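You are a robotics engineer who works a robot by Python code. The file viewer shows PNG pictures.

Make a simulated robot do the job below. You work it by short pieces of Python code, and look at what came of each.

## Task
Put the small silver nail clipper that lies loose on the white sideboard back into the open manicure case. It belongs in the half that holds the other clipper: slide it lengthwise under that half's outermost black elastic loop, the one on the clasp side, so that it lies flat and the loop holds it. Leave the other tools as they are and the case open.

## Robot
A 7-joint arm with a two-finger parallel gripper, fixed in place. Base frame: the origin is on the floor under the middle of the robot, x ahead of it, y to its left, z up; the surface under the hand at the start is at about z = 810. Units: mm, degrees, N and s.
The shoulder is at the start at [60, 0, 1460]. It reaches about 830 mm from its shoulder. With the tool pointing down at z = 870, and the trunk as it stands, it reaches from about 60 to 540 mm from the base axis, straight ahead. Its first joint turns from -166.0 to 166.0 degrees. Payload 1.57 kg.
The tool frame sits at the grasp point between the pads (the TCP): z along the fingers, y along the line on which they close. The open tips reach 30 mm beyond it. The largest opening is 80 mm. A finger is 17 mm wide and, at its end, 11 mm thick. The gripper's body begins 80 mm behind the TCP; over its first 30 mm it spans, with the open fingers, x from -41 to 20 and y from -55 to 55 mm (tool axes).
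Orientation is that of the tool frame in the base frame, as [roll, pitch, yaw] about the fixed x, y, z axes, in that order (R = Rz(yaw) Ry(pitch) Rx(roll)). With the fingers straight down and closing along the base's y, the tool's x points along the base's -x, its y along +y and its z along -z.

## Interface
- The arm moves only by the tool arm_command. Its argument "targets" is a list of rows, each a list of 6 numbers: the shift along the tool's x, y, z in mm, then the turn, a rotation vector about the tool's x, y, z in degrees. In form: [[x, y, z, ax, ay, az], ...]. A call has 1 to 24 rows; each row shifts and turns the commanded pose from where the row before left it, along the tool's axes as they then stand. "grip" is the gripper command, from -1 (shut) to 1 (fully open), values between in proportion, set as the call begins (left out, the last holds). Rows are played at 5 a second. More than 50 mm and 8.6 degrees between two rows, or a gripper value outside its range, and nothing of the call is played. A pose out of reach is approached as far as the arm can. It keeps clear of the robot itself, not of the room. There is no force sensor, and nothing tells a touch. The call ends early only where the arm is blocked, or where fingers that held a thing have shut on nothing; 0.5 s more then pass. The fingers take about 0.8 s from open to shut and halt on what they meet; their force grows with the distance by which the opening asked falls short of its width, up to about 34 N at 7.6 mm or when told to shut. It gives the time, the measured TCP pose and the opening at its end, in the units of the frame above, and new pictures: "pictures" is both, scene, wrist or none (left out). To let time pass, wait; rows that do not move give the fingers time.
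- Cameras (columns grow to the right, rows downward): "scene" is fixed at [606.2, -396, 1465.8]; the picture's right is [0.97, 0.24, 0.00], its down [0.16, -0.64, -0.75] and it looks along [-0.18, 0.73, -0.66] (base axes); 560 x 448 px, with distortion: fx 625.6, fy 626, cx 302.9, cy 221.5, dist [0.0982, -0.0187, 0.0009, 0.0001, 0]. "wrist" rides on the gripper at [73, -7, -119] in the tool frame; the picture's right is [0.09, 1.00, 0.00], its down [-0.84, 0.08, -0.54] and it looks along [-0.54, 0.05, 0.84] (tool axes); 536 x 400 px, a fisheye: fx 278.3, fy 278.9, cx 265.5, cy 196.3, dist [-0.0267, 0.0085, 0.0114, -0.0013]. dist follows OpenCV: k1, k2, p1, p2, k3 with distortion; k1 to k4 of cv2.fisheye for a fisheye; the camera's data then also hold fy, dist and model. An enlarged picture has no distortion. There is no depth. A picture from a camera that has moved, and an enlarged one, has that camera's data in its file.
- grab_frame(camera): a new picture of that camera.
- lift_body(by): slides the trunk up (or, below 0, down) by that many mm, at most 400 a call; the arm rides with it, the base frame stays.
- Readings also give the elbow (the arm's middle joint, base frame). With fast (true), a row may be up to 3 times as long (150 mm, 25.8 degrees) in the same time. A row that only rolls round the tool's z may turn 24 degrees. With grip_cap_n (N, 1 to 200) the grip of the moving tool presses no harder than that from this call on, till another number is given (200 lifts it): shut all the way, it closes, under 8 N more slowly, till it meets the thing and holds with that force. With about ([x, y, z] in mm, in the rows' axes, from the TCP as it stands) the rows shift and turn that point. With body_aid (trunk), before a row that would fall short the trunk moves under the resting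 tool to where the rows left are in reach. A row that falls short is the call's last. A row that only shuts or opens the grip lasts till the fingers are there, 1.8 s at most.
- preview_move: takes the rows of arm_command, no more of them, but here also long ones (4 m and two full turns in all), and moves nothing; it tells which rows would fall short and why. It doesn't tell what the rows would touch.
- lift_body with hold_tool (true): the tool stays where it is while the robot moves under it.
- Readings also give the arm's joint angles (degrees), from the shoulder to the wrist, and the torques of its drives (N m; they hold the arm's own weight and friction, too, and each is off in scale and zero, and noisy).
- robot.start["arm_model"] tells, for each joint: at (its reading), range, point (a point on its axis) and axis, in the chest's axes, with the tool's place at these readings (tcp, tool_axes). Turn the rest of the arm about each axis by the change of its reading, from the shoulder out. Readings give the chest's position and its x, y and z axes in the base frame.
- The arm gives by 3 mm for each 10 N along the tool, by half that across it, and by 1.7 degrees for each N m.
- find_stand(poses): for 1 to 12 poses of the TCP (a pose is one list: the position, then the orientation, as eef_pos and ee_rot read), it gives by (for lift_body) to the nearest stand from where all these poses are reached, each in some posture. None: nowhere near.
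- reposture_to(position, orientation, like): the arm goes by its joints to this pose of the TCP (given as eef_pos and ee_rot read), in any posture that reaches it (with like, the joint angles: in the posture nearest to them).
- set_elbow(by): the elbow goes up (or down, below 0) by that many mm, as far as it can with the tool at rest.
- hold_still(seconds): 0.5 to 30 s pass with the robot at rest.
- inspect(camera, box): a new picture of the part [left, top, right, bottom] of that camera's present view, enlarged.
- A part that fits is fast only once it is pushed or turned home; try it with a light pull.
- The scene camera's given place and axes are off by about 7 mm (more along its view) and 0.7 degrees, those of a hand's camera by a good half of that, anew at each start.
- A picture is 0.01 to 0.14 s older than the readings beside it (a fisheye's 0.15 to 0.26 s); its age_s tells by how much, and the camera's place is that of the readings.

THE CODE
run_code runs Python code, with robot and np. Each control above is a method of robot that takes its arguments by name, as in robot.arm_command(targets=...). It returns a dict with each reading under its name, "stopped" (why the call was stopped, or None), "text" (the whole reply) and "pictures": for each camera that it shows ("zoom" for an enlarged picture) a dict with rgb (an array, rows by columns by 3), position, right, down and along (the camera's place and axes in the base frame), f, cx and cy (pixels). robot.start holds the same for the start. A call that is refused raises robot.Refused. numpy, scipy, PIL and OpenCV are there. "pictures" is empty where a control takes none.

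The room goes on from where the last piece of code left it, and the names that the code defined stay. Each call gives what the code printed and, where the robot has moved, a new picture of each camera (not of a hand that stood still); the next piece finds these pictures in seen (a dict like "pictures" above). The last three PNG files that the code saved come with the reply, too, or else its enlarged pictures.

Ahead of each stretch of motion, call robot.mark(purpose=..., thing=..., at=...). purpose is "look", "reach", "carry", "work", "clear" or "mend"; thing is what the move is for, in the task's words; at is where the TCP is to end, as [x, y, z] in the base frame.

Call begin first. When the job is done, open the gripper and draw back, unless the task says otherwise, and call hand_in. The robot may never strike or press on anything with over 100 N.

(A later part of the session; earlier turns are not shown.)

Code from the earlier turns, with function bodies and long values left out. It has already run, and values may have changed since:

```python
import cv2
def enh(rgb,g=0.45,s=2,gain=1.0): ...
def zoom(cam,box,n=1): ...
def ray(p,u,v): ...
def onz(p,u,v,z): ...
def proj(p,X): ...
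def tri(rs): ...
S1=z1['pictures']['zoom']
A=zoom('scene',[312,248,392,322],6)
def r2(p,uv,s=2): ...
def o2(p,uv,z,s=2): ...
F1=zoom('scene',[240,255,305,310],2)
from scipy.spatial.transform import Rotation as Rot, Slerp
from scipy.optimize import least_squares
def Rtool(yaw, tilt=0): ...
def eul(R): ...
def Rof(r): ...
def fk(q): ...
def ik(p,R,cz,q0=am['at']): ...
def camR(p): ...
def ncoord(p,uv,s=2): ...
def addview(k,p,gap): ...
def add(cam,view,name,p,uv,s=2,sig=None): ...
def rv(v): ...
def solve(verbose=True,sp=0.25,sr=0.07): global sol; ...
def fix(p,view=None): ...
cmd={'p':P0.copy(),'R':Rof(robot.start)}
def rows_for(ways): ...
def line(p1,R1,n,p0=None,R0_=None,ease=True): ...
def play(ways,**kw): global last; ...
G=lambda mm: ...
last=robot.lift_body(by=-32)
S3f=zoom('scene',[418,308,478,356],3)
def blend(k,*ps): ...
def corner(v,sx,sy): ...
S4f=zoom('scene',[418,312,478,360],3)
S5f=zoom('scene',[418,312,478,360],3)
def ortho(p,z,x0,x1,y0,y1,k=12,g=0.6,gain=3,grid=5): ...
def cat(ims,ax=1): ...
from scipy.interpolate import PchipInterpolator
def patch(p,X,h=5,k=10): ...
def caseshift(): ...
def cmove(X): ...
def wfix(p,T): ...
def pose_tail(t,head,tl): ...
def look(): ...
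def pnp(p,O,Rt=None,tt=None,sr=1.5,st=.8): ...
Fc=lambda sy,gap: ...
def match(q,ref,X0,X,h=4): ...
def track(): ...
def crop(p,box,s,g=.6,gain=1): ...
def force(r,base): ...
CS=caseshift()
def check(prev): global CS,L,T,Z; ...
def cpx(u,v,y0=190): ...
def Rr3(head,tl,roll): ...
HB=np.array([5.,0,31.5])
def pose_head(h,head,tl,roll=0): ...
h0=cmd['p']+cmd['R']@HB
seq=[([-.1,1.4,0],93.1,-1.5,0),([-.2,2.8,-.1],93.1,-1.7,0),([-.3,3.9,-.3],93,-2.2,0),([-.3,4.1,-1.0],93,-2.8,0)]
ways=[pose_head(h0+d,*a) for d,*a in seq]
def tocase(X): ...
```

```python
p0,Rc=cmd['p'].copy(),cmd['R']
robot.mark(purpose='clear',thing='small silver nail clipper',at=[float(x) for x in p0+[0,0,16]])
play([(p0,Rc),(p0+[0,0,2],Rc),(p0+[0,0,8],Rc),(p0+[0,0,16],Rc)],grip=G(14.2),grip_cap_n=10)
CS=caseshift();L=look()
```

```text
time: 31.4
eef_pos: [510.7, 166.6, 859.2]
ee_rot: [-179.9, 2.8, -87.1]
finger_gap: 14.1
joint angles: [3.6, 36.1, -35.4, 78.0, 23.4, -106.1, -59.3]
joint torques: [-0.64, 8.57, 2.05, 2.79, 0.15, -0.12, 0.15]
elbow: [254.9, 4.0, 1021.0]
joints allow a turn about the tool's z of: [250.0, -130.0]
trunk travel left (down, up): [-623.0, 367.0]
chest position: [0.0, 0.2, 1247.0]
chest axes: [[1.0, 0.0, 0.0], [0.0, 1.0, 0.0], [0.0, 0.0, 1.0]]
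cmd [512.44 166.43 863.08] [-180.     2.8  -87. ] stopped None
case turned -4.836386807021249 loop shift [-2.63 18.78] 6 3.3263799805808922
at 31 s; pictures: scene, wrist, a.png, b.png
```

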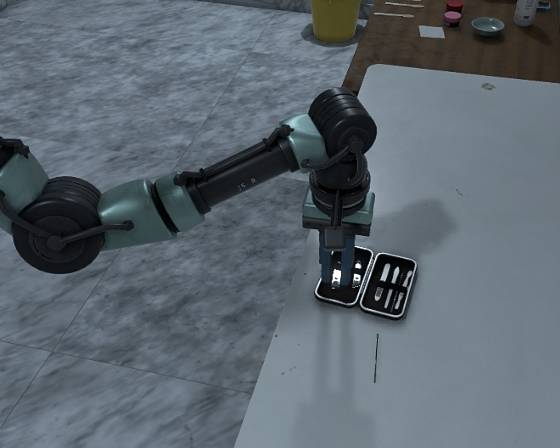

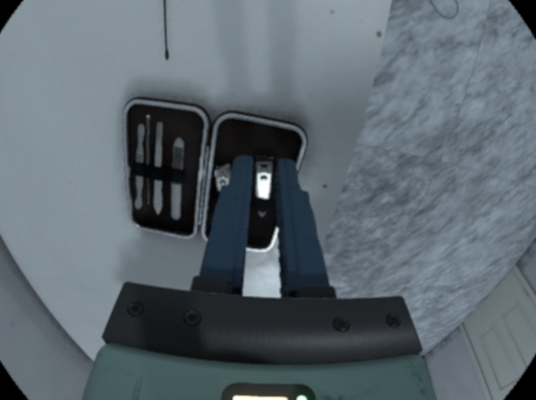

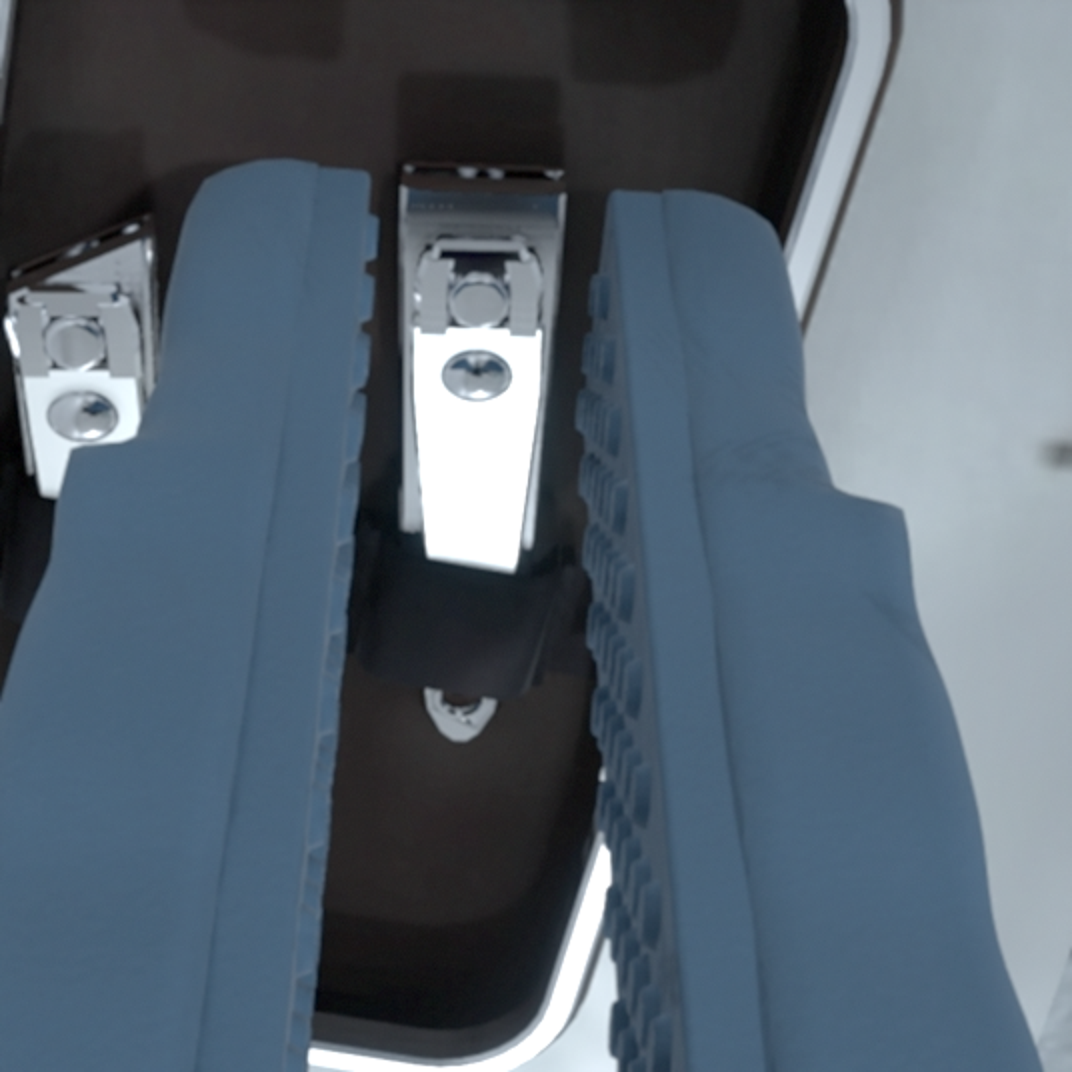

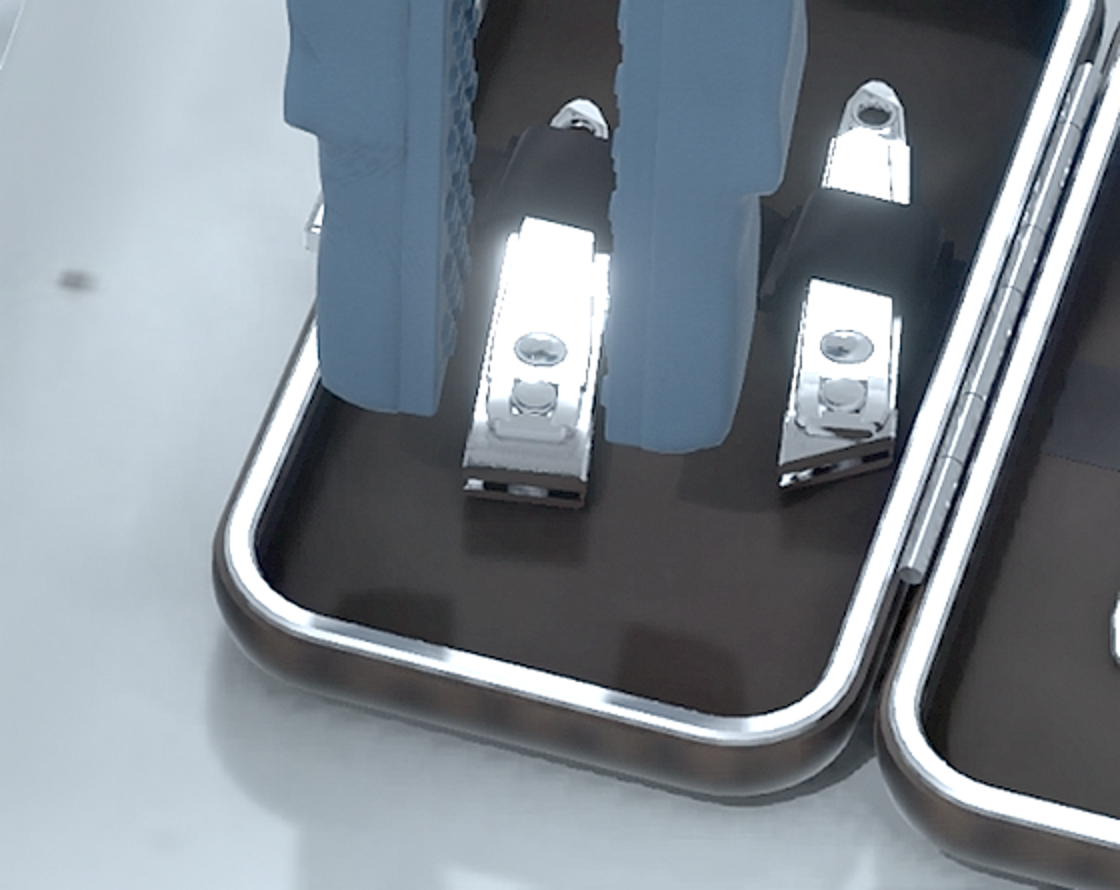

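```python
def incase(p):
    q=dict(p);Q=rv([0,0,-CS[0]]);q.update(position=tocase(p['position']),right=Q@p['right'],down=Q@p['down'],along=Q@p['along']);return q
CL=[sol['X'][n] for n in ('ball','f2','f1','k','k2','h2','h1')]+[np.array([497,124,820.5]),np.array([547,124.5,820.5])]
def caseshift():
    global CS
    p=fix(zoom('scene',[300,228,435,336],2));ref=fix(S1)
    for it in range(2):
        q=incase(p);a=[];b=[]
        for X in CL:
            m=cv2.matchTemplate(patch(q,X,14),patch(ref,X,5),cv2.TM_CCOEFF_NORMED);_,sc,_,(i,j)=cv2.minMaxLoc(m)
            if sc>.85:a.append(X[:2]);b.append(cmove(X+[i/10-9,j/10-9,0])[:2])
        a=np.array(a)-[510,182];b=np.array(b)-[510,182]
        f=lambda x:(a@np.array([[np.cos(x[0]),np.sin(x[0])],[-np.sin(x[0]),np.cos(x[0])]])+x[1:]-b).ravel()
        s=least_squares(f,np.r_[CS[0],CS[1]],loss='soft_l1',f_scale=.2);CS=(s.x[0],s.x[1:])
    print('case turned',np.degrees(s.x[0]),'loop shift',s.x[1:],len(a),np.abs(s.fun).max());return CS
caseshift();T=track()
Sx=zoom('scene',[305,240,385,310],4)
cat([ortho(incase(fix(Sx)),816,488,556,115,230,k=9,g=.6,gain=1.5),ortho(incase(wfix(L[0],T)),816,488,556,115,230,k=9,g=.6,gain=1.5),ortho(fix(A),816,488,556,115,230,k=9,g=.6,gain=1.5)]).save('a.png')
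```

```text
case turned -5.246127918125794 loop shift [-2.45 19.27] 9 0.07776980306680059
pnp [ 0.18 -0.63 -1.   -0.28  0.34 -3.12] [1.2, 3.4, 0.8, 0.8, 1.3]
tcp [510.36 166.8  856.51] [-179.85    2.9   -87.07] tail [508.59 212.98 822.1 ]
at 31 s; pictures: a.png
```

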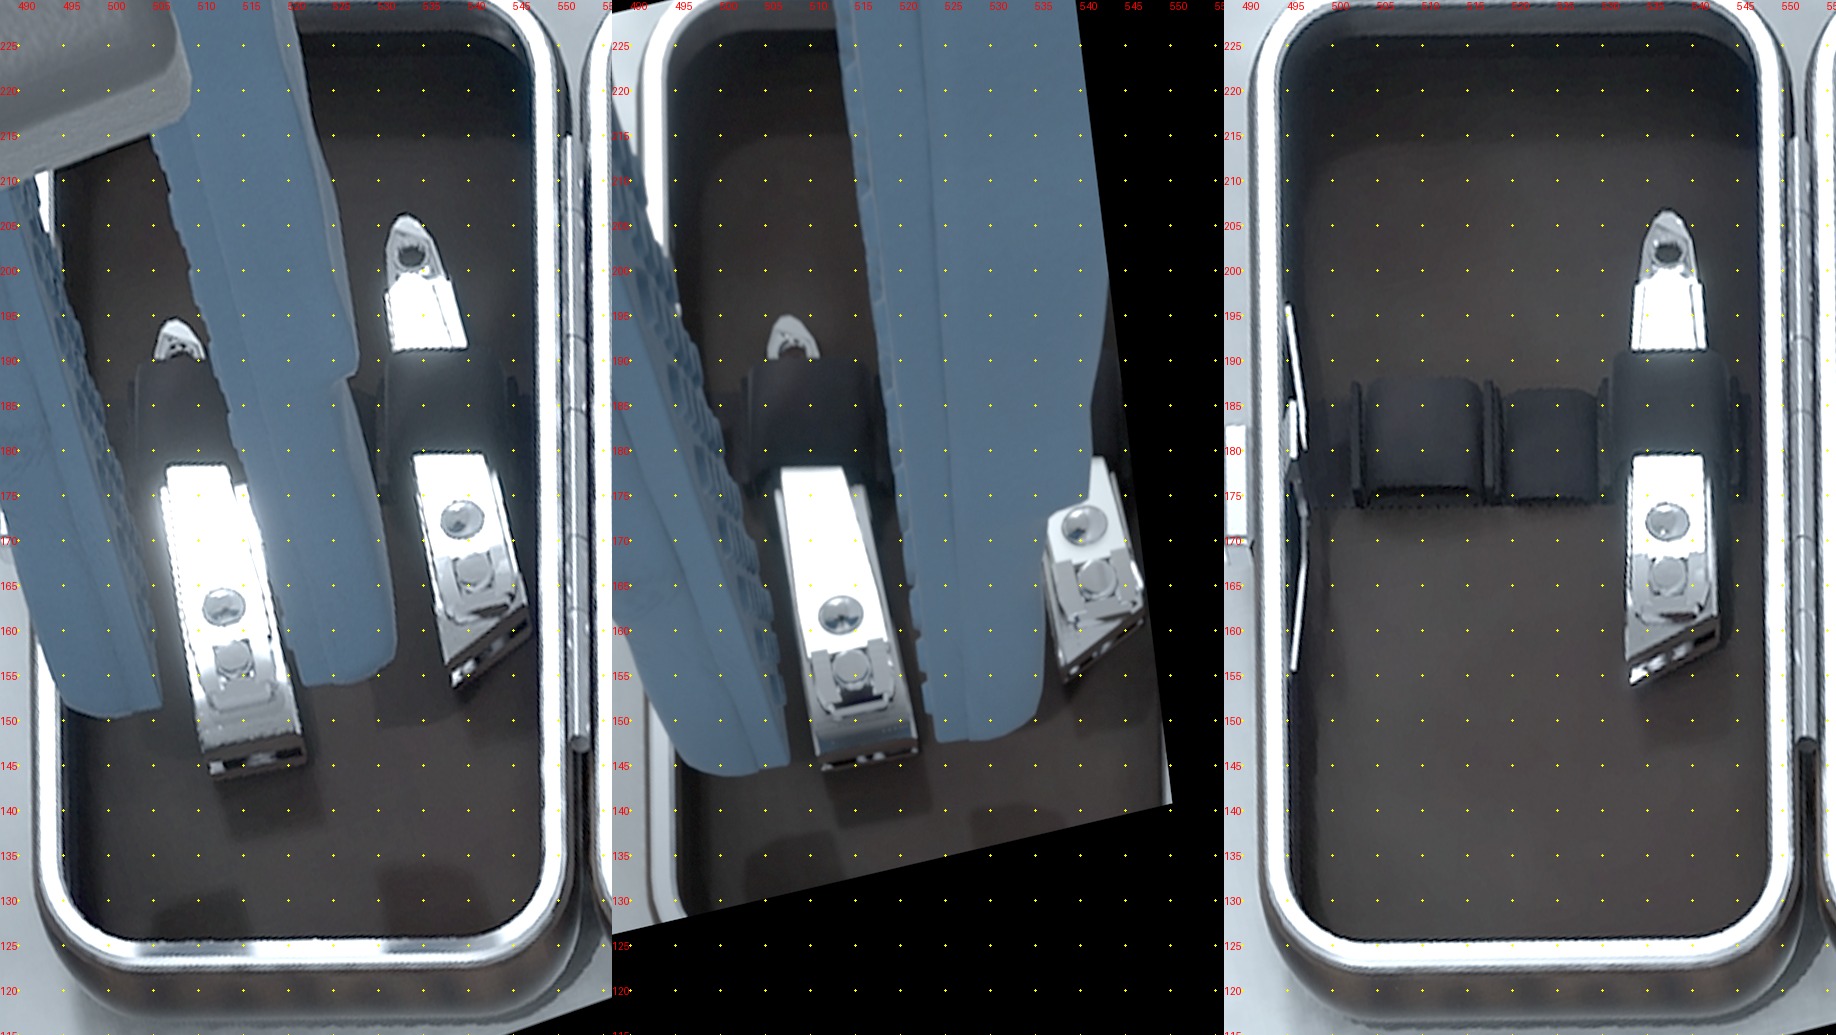

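```python
RF=np.array([0,-40.,30])
def pose_rf(c,roll=5.5,dh=0):
    R=Rr3(0.7+np.degrees(CS[0])+dh,0,roll);return cmove(c)-R@RF,R
p1,R1=pose_rf([519.5,208.5,825]);print(p1)
p0=cmd['p'].copy();n=15
ip=PchipInterpolator([0,3,11,13,15],np.array([p0,p0+(p1-p0)*[.17,.17,0]+[0,0,9],np.r_[(p0+(p1-p0)*.92)[:2],873],np.r_[p1[:2],868],p1]))
sl=Slerp([0,1],Rot.from_matrix([cmd['R'],R1]));fr=np.cumsum([.6]+[1]*11+[.6,.0,0]);fr/=fr[-1]
ways=[(ip(i+1),sl(float(fr[i])).as_matrix()) for i in range(n)]
pv=robot.preview_move(targets=rows_for(ways))['text'];print(pv,np.linalg.norm(np.array(rows_for(ways))[:,3:],axis=1))
if 'every row' in pv:
    robot.mark(purpose='mend',thing='the other clipper, nudged askew in its loop',at=[float(x) for x in pose_rf([525.4,208.5,814.5])[0]])
    play(ways,grip=1,grip_cap_n=20)
    Wa=zoom('wrist',[55,105,255,275],3);enh(Wa['rgb'],.6,2,1.6).save('a.png')
    Sa=zoom('scene',[305,235,385,299],3);enh(Sa['rgb'],.6,2,1.6).save('b.png')
```

```text
[522.36 263.61 858.7 ]
every row is in reach [4.8 8.  8.  8.  8.  8.  8.  8.  8.  8.  8.  8.  4.8 0.  0. ]
time: 34.8
eef_pos: [520.3, 263.9, 856.8]
ee_rot: [174.4, -0.2, 175.3]
finger_gap: 80.0
joint angles: [-19.2, 42.2, -16.2, 61.3, 15.7, -98.8, 39.2]
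joint torques: [0.43, 9.36, 0.53, 3.14, 0.06, -0.03, 0.11]
elbow: [268.2, 81.2, 1048.6]
joints allow a turn about the tool's z of: [150.0, -230.0]
trunk travel left (down, up): [-623.0, 367.0]
chest position: [-0.0, 0.0, 1248.6]
chest axes: [[1.0, 0.0, 0.0], [0.0, 1.0, 0.0], [0.0, 0.0, 1.0]]
cmd [522.36 263.61 858.7 ] [174.5    0.   175.45] stopped None
at 35 s; pictures: scene, wrist, a.png, b.png
```

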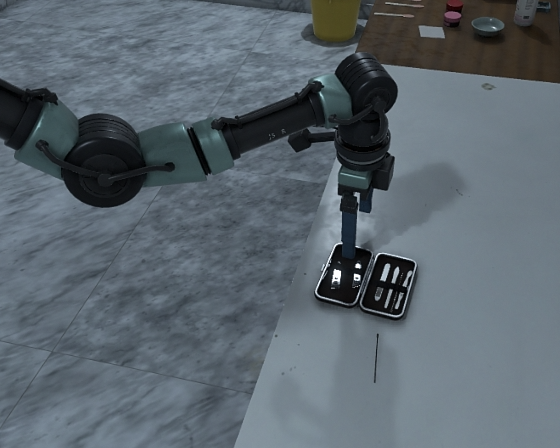

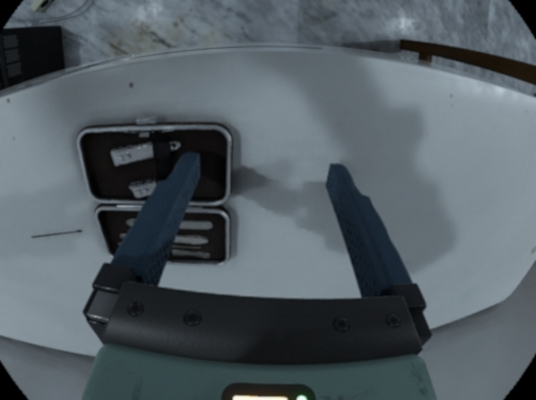

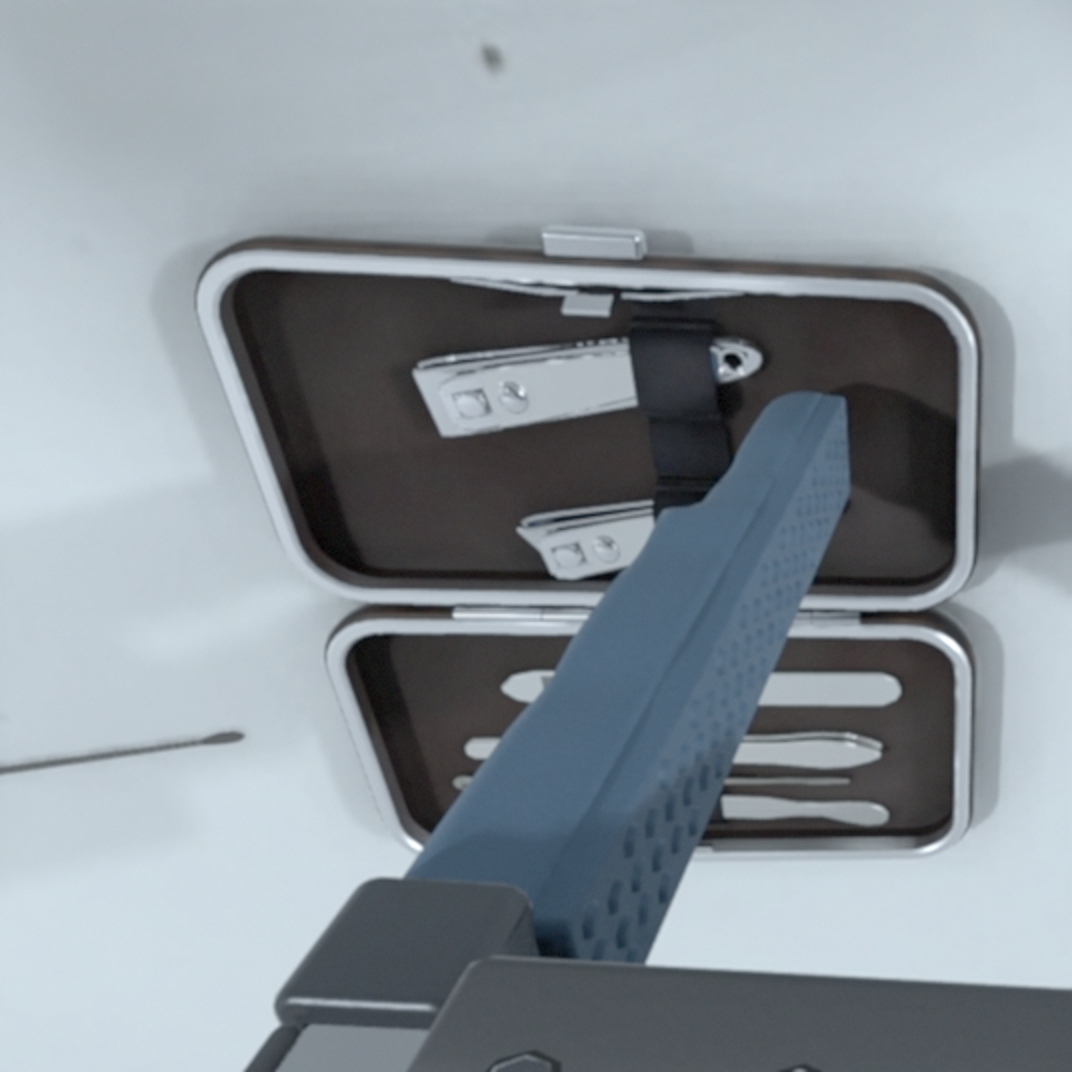

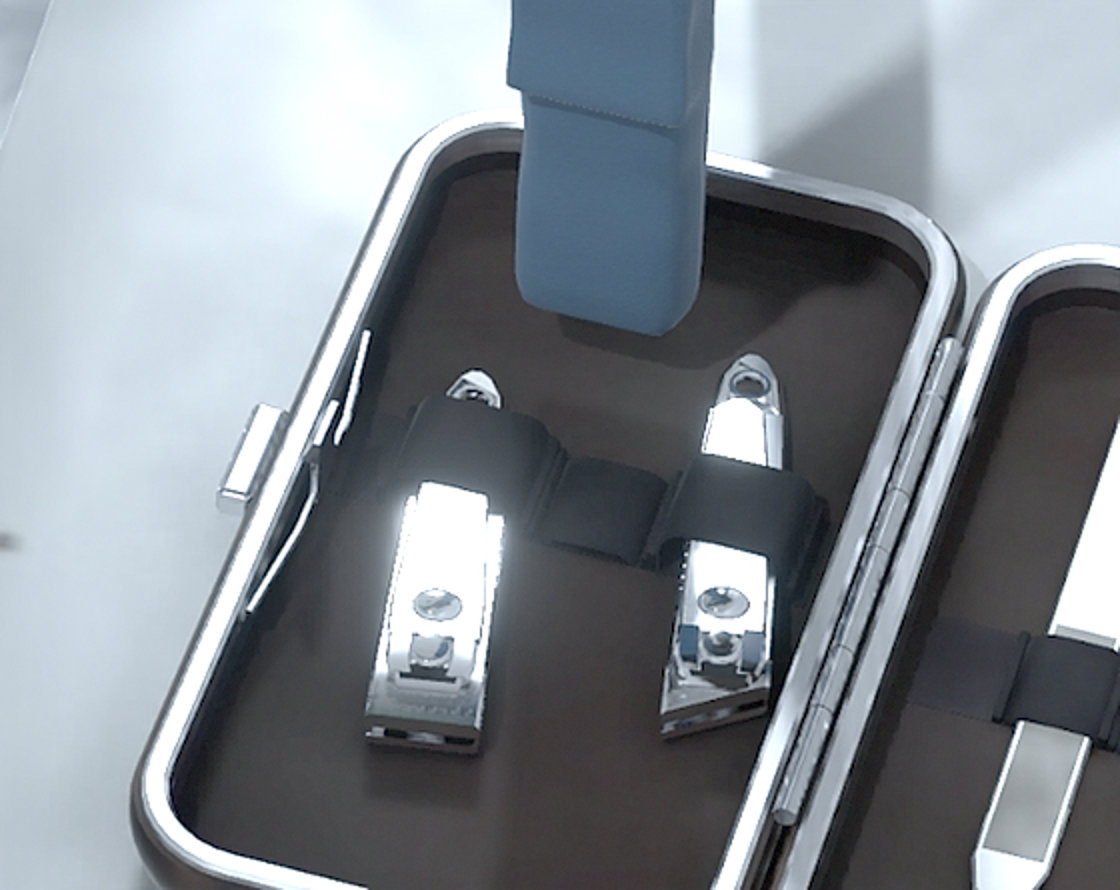

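```python
OC=[]
for v,p,uvs in [(0,F1,[(400,772),(650,818)]),(3,S3f,[(357,773),(565,723)]),(4,S4f,[(320,771),(528,720)]),(5,S5f,[(295,690),(502,640)])]:
    R,t,g=sol['V'][v];r=[]
    for uv in uvs:
        o,d=r2(fix(p),uv);o=R.T@(o-t);d=R.T@d;X=o+d*(30-o[2])/d[2];X[1]+=(g-2)/2;r.append(X)
    OC.append(r);print(v,r)
OC=np.mean(OC,0)+[0,-40,0]
O=[('w',sol['X'][n],ncoord(Wa,uv),.0008) for n,uv in {'ear':(244,736),'spot':(491,58)}.items()]
O+=[('w',cmove(sol['X'][n]),ncoord(Wa,uv),.001) for n,uv in {'f2':(501,688),'f1':(901,689),'k':(884,749),'k2':(465,748),'h2':(453,613),'h1':(862,620),'sp2':(450,279),'sp1':(750,294)}.items()]
O+=[('s',OC[0],ncoord(Sa,(526,302)),.0003),('s',OC[1],ncoord(Sa,(662,335)),.0003)]
Ta=pnp(Wa,O);f=lambda T,x:tocase(T[1]+T[0]@x)
print('pad edge',f(Ta,RF),'outer',f(Ta,OC[0]),f(Ta,OC[1]))
for nm,a,b in [('my pin',(429,650),(471,404)),('my tail',(479,370),(763,359)),('other pin',(718,645),(569,555)),('strap corner',(322,492),(632,303))]:
    X,e=tri([r2(fix(Sa),a),r2(wfix(Wa,Ta),b)]);print(nm,tocase(X),e)
```

```text
0 [array([  6.96, -10.31,  30.  ]), array([ -6.68, -10.15,  30.  ])]
3 [array([  6.4 , -10.31,  30.  ]), array([ -7.77, -10.35,  30.  ])]
4 [array([  7.83, -11.2 ,  30.  ]), array([ -6.49, -11.24,  30.  ])]
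5 [array([  6.89, -10.53,  30.  ]), array([ -7.45, -10.57,  30.  ])]
pnp [ 0.37 -0.25 -0.02 -0.25 -0.    0.34] [1.7, 1.1, 1.6, 6.8, 3.9, 1.9, 5.0, 1.7, 0.6, 6.5, 0.5, 0.8]
tcp [520.48 264.5  857.81] [174.22  -0.07 175.45] tail [564.95 264.17 821.19]
pad edge [517.49 209.37 823.93] outer [510.6  198.76 822.88] [524.72 198.94 822.86]
my pin [514.84 153.02 820.2 ] [0.058863988683384105, 0.05886398868318946]
my tail [507.18 195.2  815.41] [0.049851998134889136, 0.04985199813478977]
other pin [541.16 162.9  820.26] [0.016807194682366806, 0.016807194682316562]
strap corner [498.33 175.84 814.26] [1.6205151564533138, 1.6205151564533788]
at 35 s; pictures: none, as the robot has not moved
```

```python
Waq=wfix(Wa,Ta);CSa=CS;Wac=incase(Waq)
def fingerscene(p):
    g=lambda p:p['rgb'].astype(np.float32)
    b=lambda p:np.clip((g(p)[...,2]-g(p)[...,0])/(g(p).sum(2)+15)-.12,0,.08).astype(np.float32)
    x0,y0,x1,y1=250,120,358,176
    m=cv2.matchTemplate(b(p),b(Sa)[y0:y1,x0:x1],cv2.TM_CCOEFF_NORMED);_,sc,_,(i,j)=cv2.minMaxLoc(m);return np.array([i-x0,j-y0])*2,sc
def track2(gap=80):
    p=zoom('wrist',[70,70,380,275],2);s=zoom('scene',[305,235,385,299],3);q=fix(p);O=[];M=np.stack([q['right'],q['down'],q['along']])
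    for n in ('ear','spot'):
        X=sol['X'][n];(o,d),sc,Y=match(q,Waq,X,X)
        if sc>.8: O.append(('w',X,M@d,.0007))
    for X in ([497,123.5,820.5],[496,222,820.5],[546.5,222,820.5],[547.5,124,820.5],[490,167,819],[490,180,819]):
        X=np.array(X,float);_,sc,Y=match(incase(q),Wac,X,X,5);d=cmove(Y)-q['position']
        if sc>.85: O.append(('w',cmove(X),M@d/np.linalg.norm(d),.001))
    dd,sc=fingerscene(s);print('finger',dd,sc)
    if sc>.8: O+=[('s',(OC[0]+OC[1])/2+[0,(80-gap)/2,0],ncoord(s,np.array([594,318.5])+dd),.0002)]
    T=pnp(p,O);print('pad edge',f(T,RF+[0,(80-gap)/2,0]),'front pad',f(T,np.array([0,gap/2,30])),'force',force(last,np.array(base2)))
    enh(p['rgb'],.6,2,1.6).save('a.png');enh(s['rgb'],.6,2,1.6).save('b.png');return T,p,s
base2=last['joint torques']
play([pose_rf(c) for c in ([520.3,208,821.5],[521.3,207.6,818],[522.3,207.5,816])])
Tb,Wb,Sb=track2()
```

```text
time: 35.7
eef_pos: [523.7, 264.8, 847.7]
ee_rot: [174.4, -0.3, 175.3]
finger_gap: 80.0
joint angles: [-19.3, 42.5, -16.1, 58.9, 15.7, -96.9, 38.7]
joint torques: [-0.79, 10.15, 0.44, 3.01, 0.04, 0.14, 0.16]
elbow: [267.7, 83.7, 1048.8]
joints allow a turn about the tool's z of: [150.0, -230.0]
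trunk travel left (down, up): [-623.0, 367.0]
chest position: [-0.1, -0.1, 1248.6]
chest axes: [[1.0, 0.0, 0.0001], [0.0, 1.0, 0.0001], [-0.0001, -0.0001, 1.0]]
cmd [525.06 262.36 849.7 ] [174.5    0.   175.45] stopped None
finger [18 70] 0.9715814590454102
pnp [ 1.05 -0.2  -0.   -1.1  -1.42  0.93] [0.3, 0.9, 0.6, 0.7, 1.3, 0.9, 0.3, 0.3, 2.3]
tcp [522.64 263.84 849.28] [174.3   -0.01 175.52] tail [567.14 263.51 812.71]
pad edge [519.79 208.86 815.46] front pad [518.72 288.46 823.4 ] force [ 0.55  0.46 -0.42]
at 36 s; pictures: scene, wrist, a.png, b.png
```

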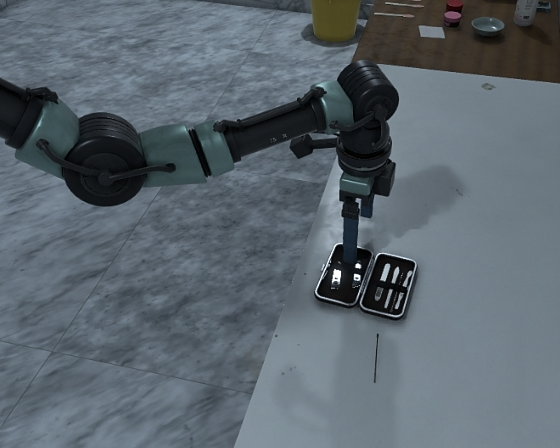

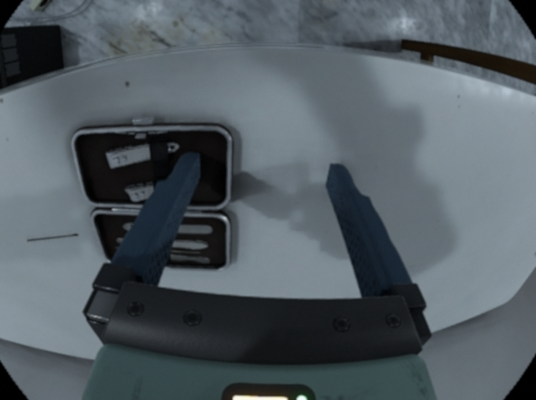

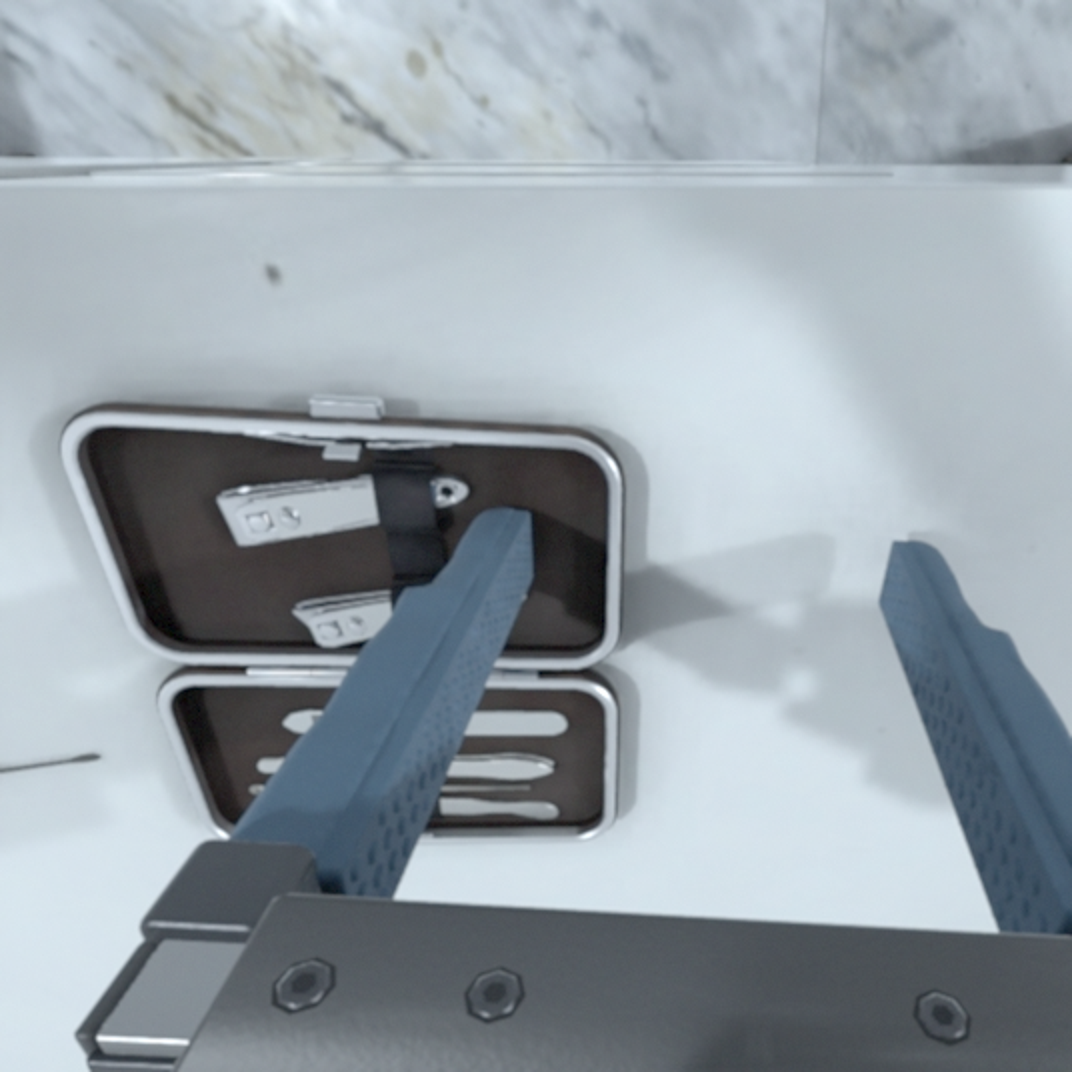

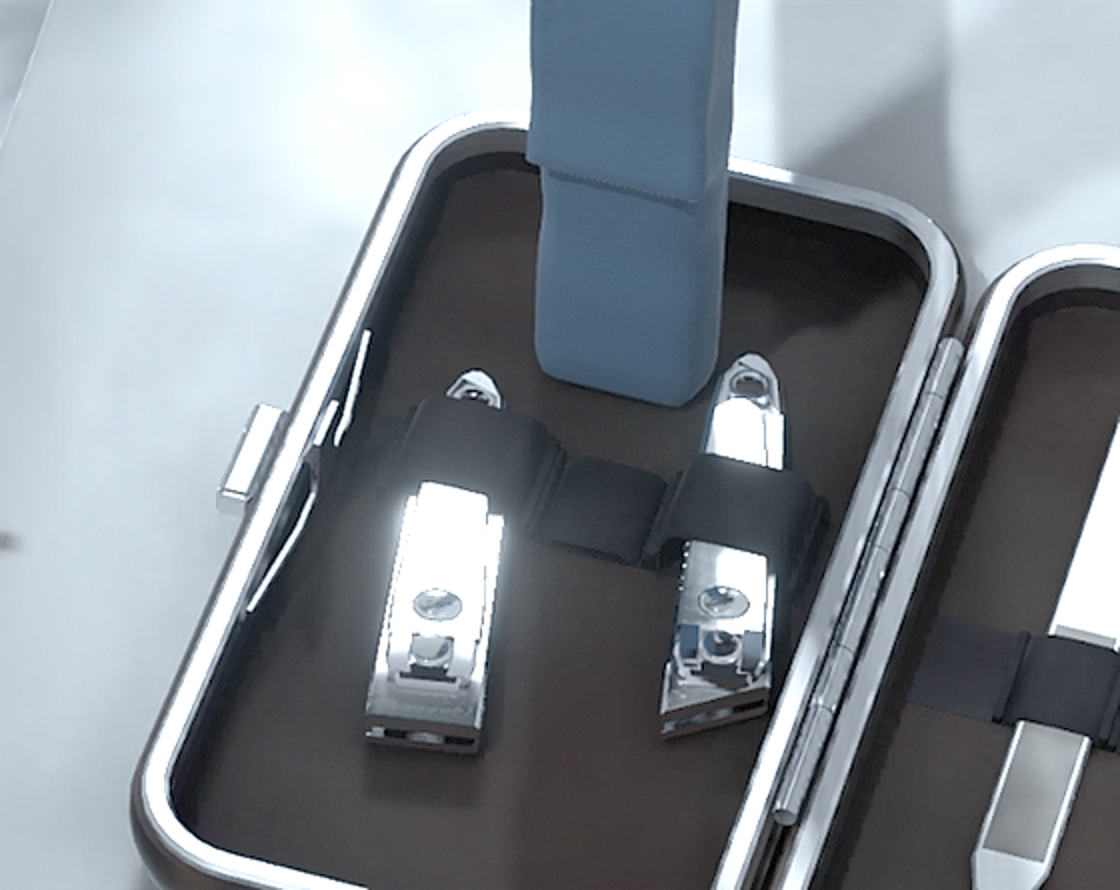

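```python
play([pose_rf(c) for c in ([523.8,207.1,815.5],[525.4,206.8,815.4],[527,206.7,815.4],[528.4,206.7,815.4])])
caseshift();Tb,Wb,Sb=track2()
cat([ortho(incase(fix(Sb)),816,488,556,140,220,k=9,g=.6,gain=1.5),ortho(fix(A),816,488,556,140,220,k=9,g=.6,gain=1.5)]).save('c.png')
```

```text
time: 36.7
eef_pos: [530.4, 262.3, 847.1]
ee_rot: [174.5, -0.4, 175.3]
finger_gap: 79.9
joint angles: [-19.2, 43.8, -16.0, 56.7, 15.7, -96.1, 38.0]
joint torques: [0.48, 9.52, 0.69, 2.6, -0.1, 0.18, 0.05]
elbow: [273.7, 82.9, 1052.0]
joints allow a turn about the tool's z of: [150.0, -220.0]
trunk travel left (down, up): [-623.0, 367.0]
chest position: [-0.3, -0.1, 1248.6]
chest axes: [[1.0, 0.0, 0.0003], [0.0, 1.0, 0.0001], [-0.0003, -0.0001, 1.0]]
cmd [531.06 261.01 849.1 ] [174.5    0.   175.45] stopped None
case turned -5.612030260154619 loop shift [ 2.12 17.87] 7 1.4212262797747677
finger [-130  520] 1.0
pnp [-0.4   0.83  1.05 -1.08 -0.06 -0.41] [2.7, 9.2, 1.3, 0.7, 1.6, 1.5, 0.8, 0.5, 262.9]
tcp [529.12 261.91 847.59] [174.41  -0.11 175.33] tail [573.55 261.37 810.92]
pad edge [521.39 208.52 813.83] front pad [520.09 288.13 821.62] force [ 1.05  0.06 -1.63]
at 37 s; pictures: scene, wrist, a.png, b.png, c.png
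```

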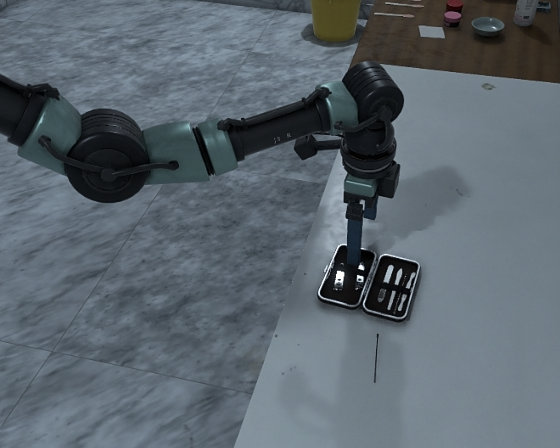

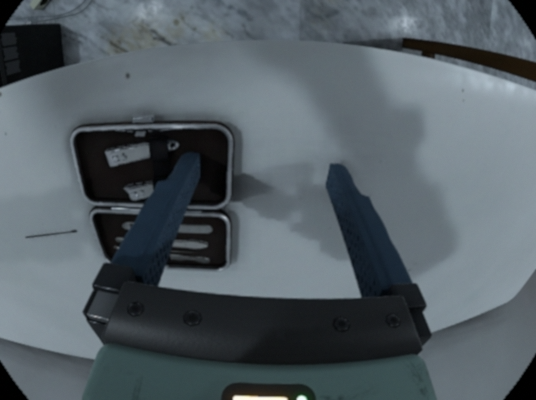

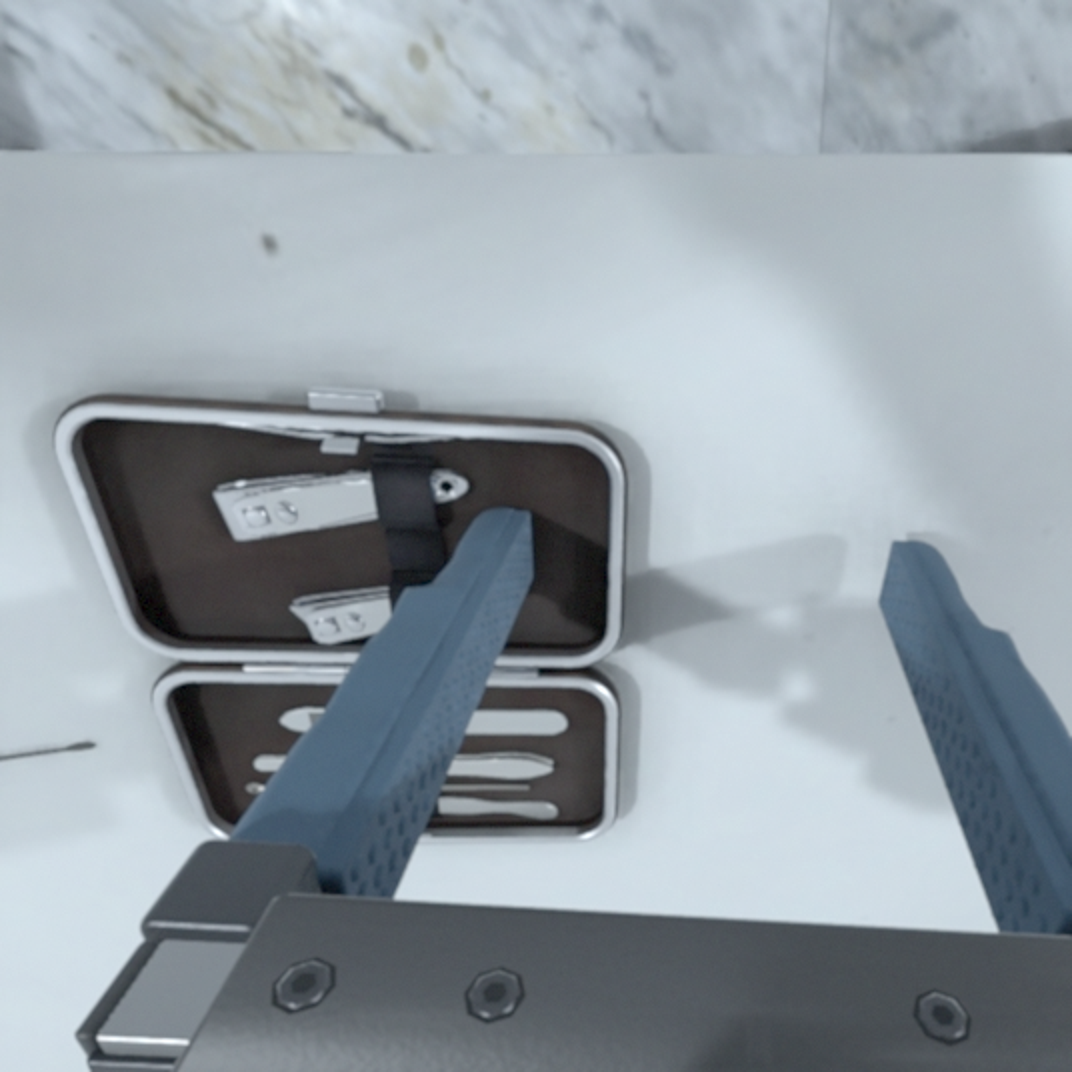

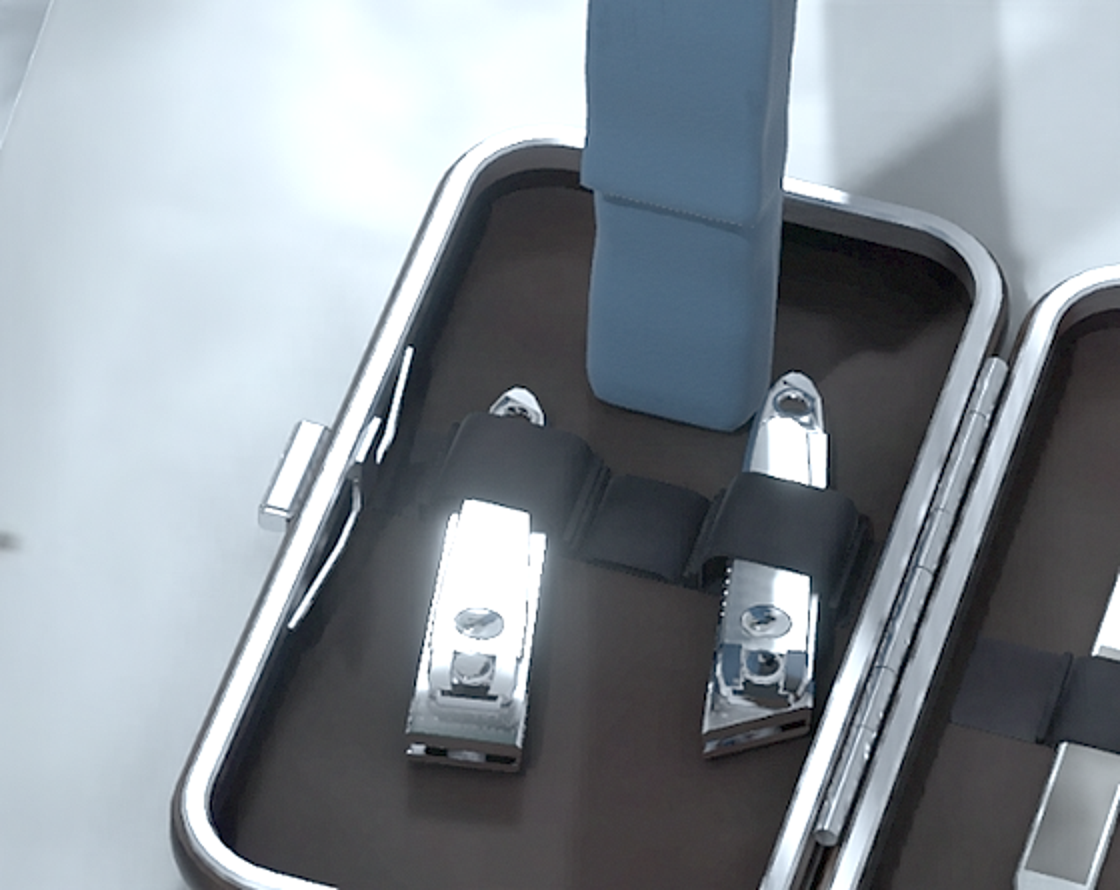

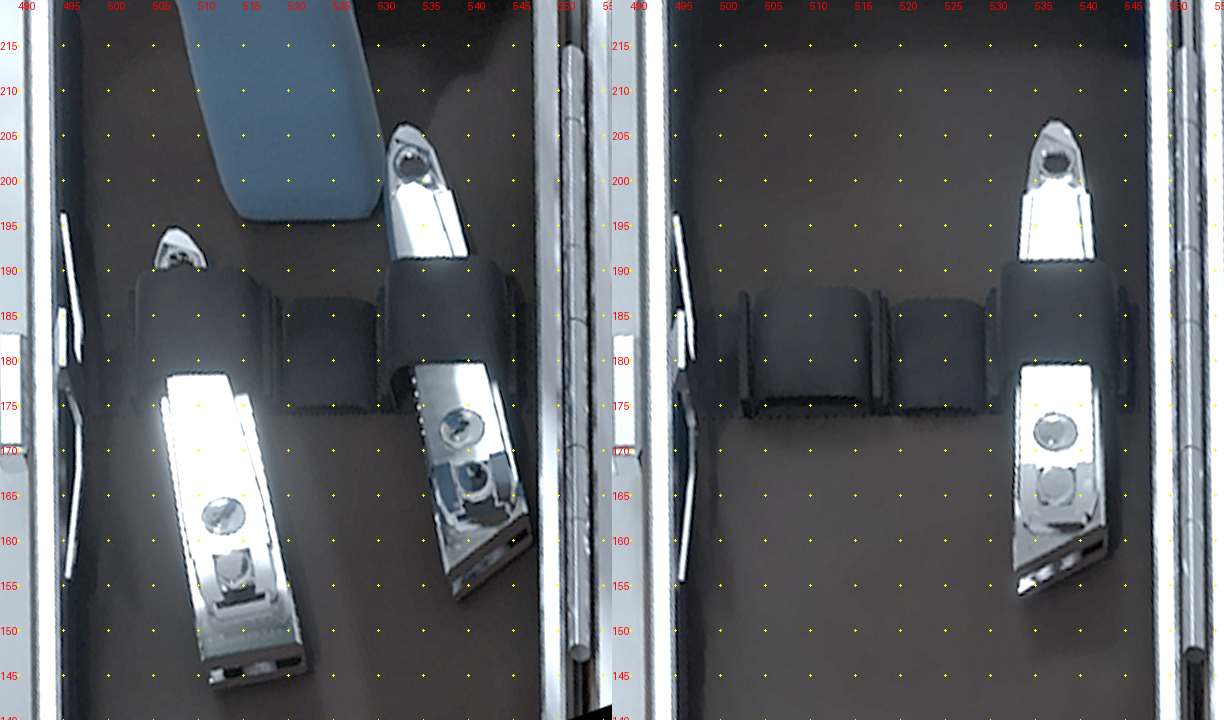

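```python
def fingerscene(p):
    g=lambda p:p['rgb'].astype(np.float32)
    b=lambda p:np.clip((g(p)[...,2]-g(p)[...,0])/(g(p).sum(2)+15)-.12,0,.08).astype(np.float32)
    x0,y0,x1,y1=250,120,358,176
    m=cv2.matchTemplate(b(p),b(Sa)[y0:y1,x0:x1],cv2.TM_SQDIFF);mn,_,(i,j),_=cv2.minMaxLoc(m);return np.array([i-x0,j-y0])*2,1-mn/(b(Sa)[y0:y1,x0:x1]**2).sum()
p0,Rc=cmd['p'].copy(),cmd['R'];Q=rv([0,0,CS[0]])
play([(p0+Q@np.array(d),Rc) for d in ([0,0,1.3],[.4,0,2.0],[1.7,0,2.0],[3,0,1.9],[4.2,0,1.9])])
caseshift();Tb,Wb,Sb=track2()
cat([ortho(incase(fix(Sb)),816,488,556,140,220,k=9,g=.6,gain=1.5),ortho(fix(A),816,488,556,140,220,k=9,g=.6,gain=1.5)]).save('c.png')
```

```text
time: 38.0
eef_pos: [534.8, 262.1, 851.1]
ee_rot: [174.3, -0.2, 175.4]
finger_gap: 80.0
joint angles: [-19.1, 44.7, -15.8, 55.5, 15.9, -95.7, 37.5]
joint torques: [-0.74, 10.21, 0.77, 3.24, 0.19, -0.01, 0.11]
elbow: [275.2, 83.6, 1058.9]
joints allow a turn about the tool's z of: [150.0, -220.0]
trunk travel left (down, up): [-623.0, 367.0]
chest position: [-0.0, 0.0, 1248.6]
chest axes: [[1.0, 0.0, 0.0], [0.0, 1.0, 0.0], [0.0, 0.0, 1.0]]
cmd [535.24 260.6  851.  ] [174.5    0.   175.45] stopped None
case turned -5.621274392189372 loop shift [ 2.22 17.87] 6 0.22859476226446418
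finger [122  94] 0.9693131
pnp [-0.86  0.52 -0.87 -2.55 -0.63 -1.37] [0.9, 0.6, 0.1, 1.1, 1.4, 0.5, 1.0, 0.4, 11.1]
tcp [532.18 261.25 849.72] [174.21  -0.06 175.56] tail [576.66 261.01 813.11]
pad edge [524.58 208.28 815.84] front pad [522.95 287.85 823.91] force [-0.23  0.45  0.78]
at 38 s; pictures: scene, wrist, a.png, b.png, c.png
```

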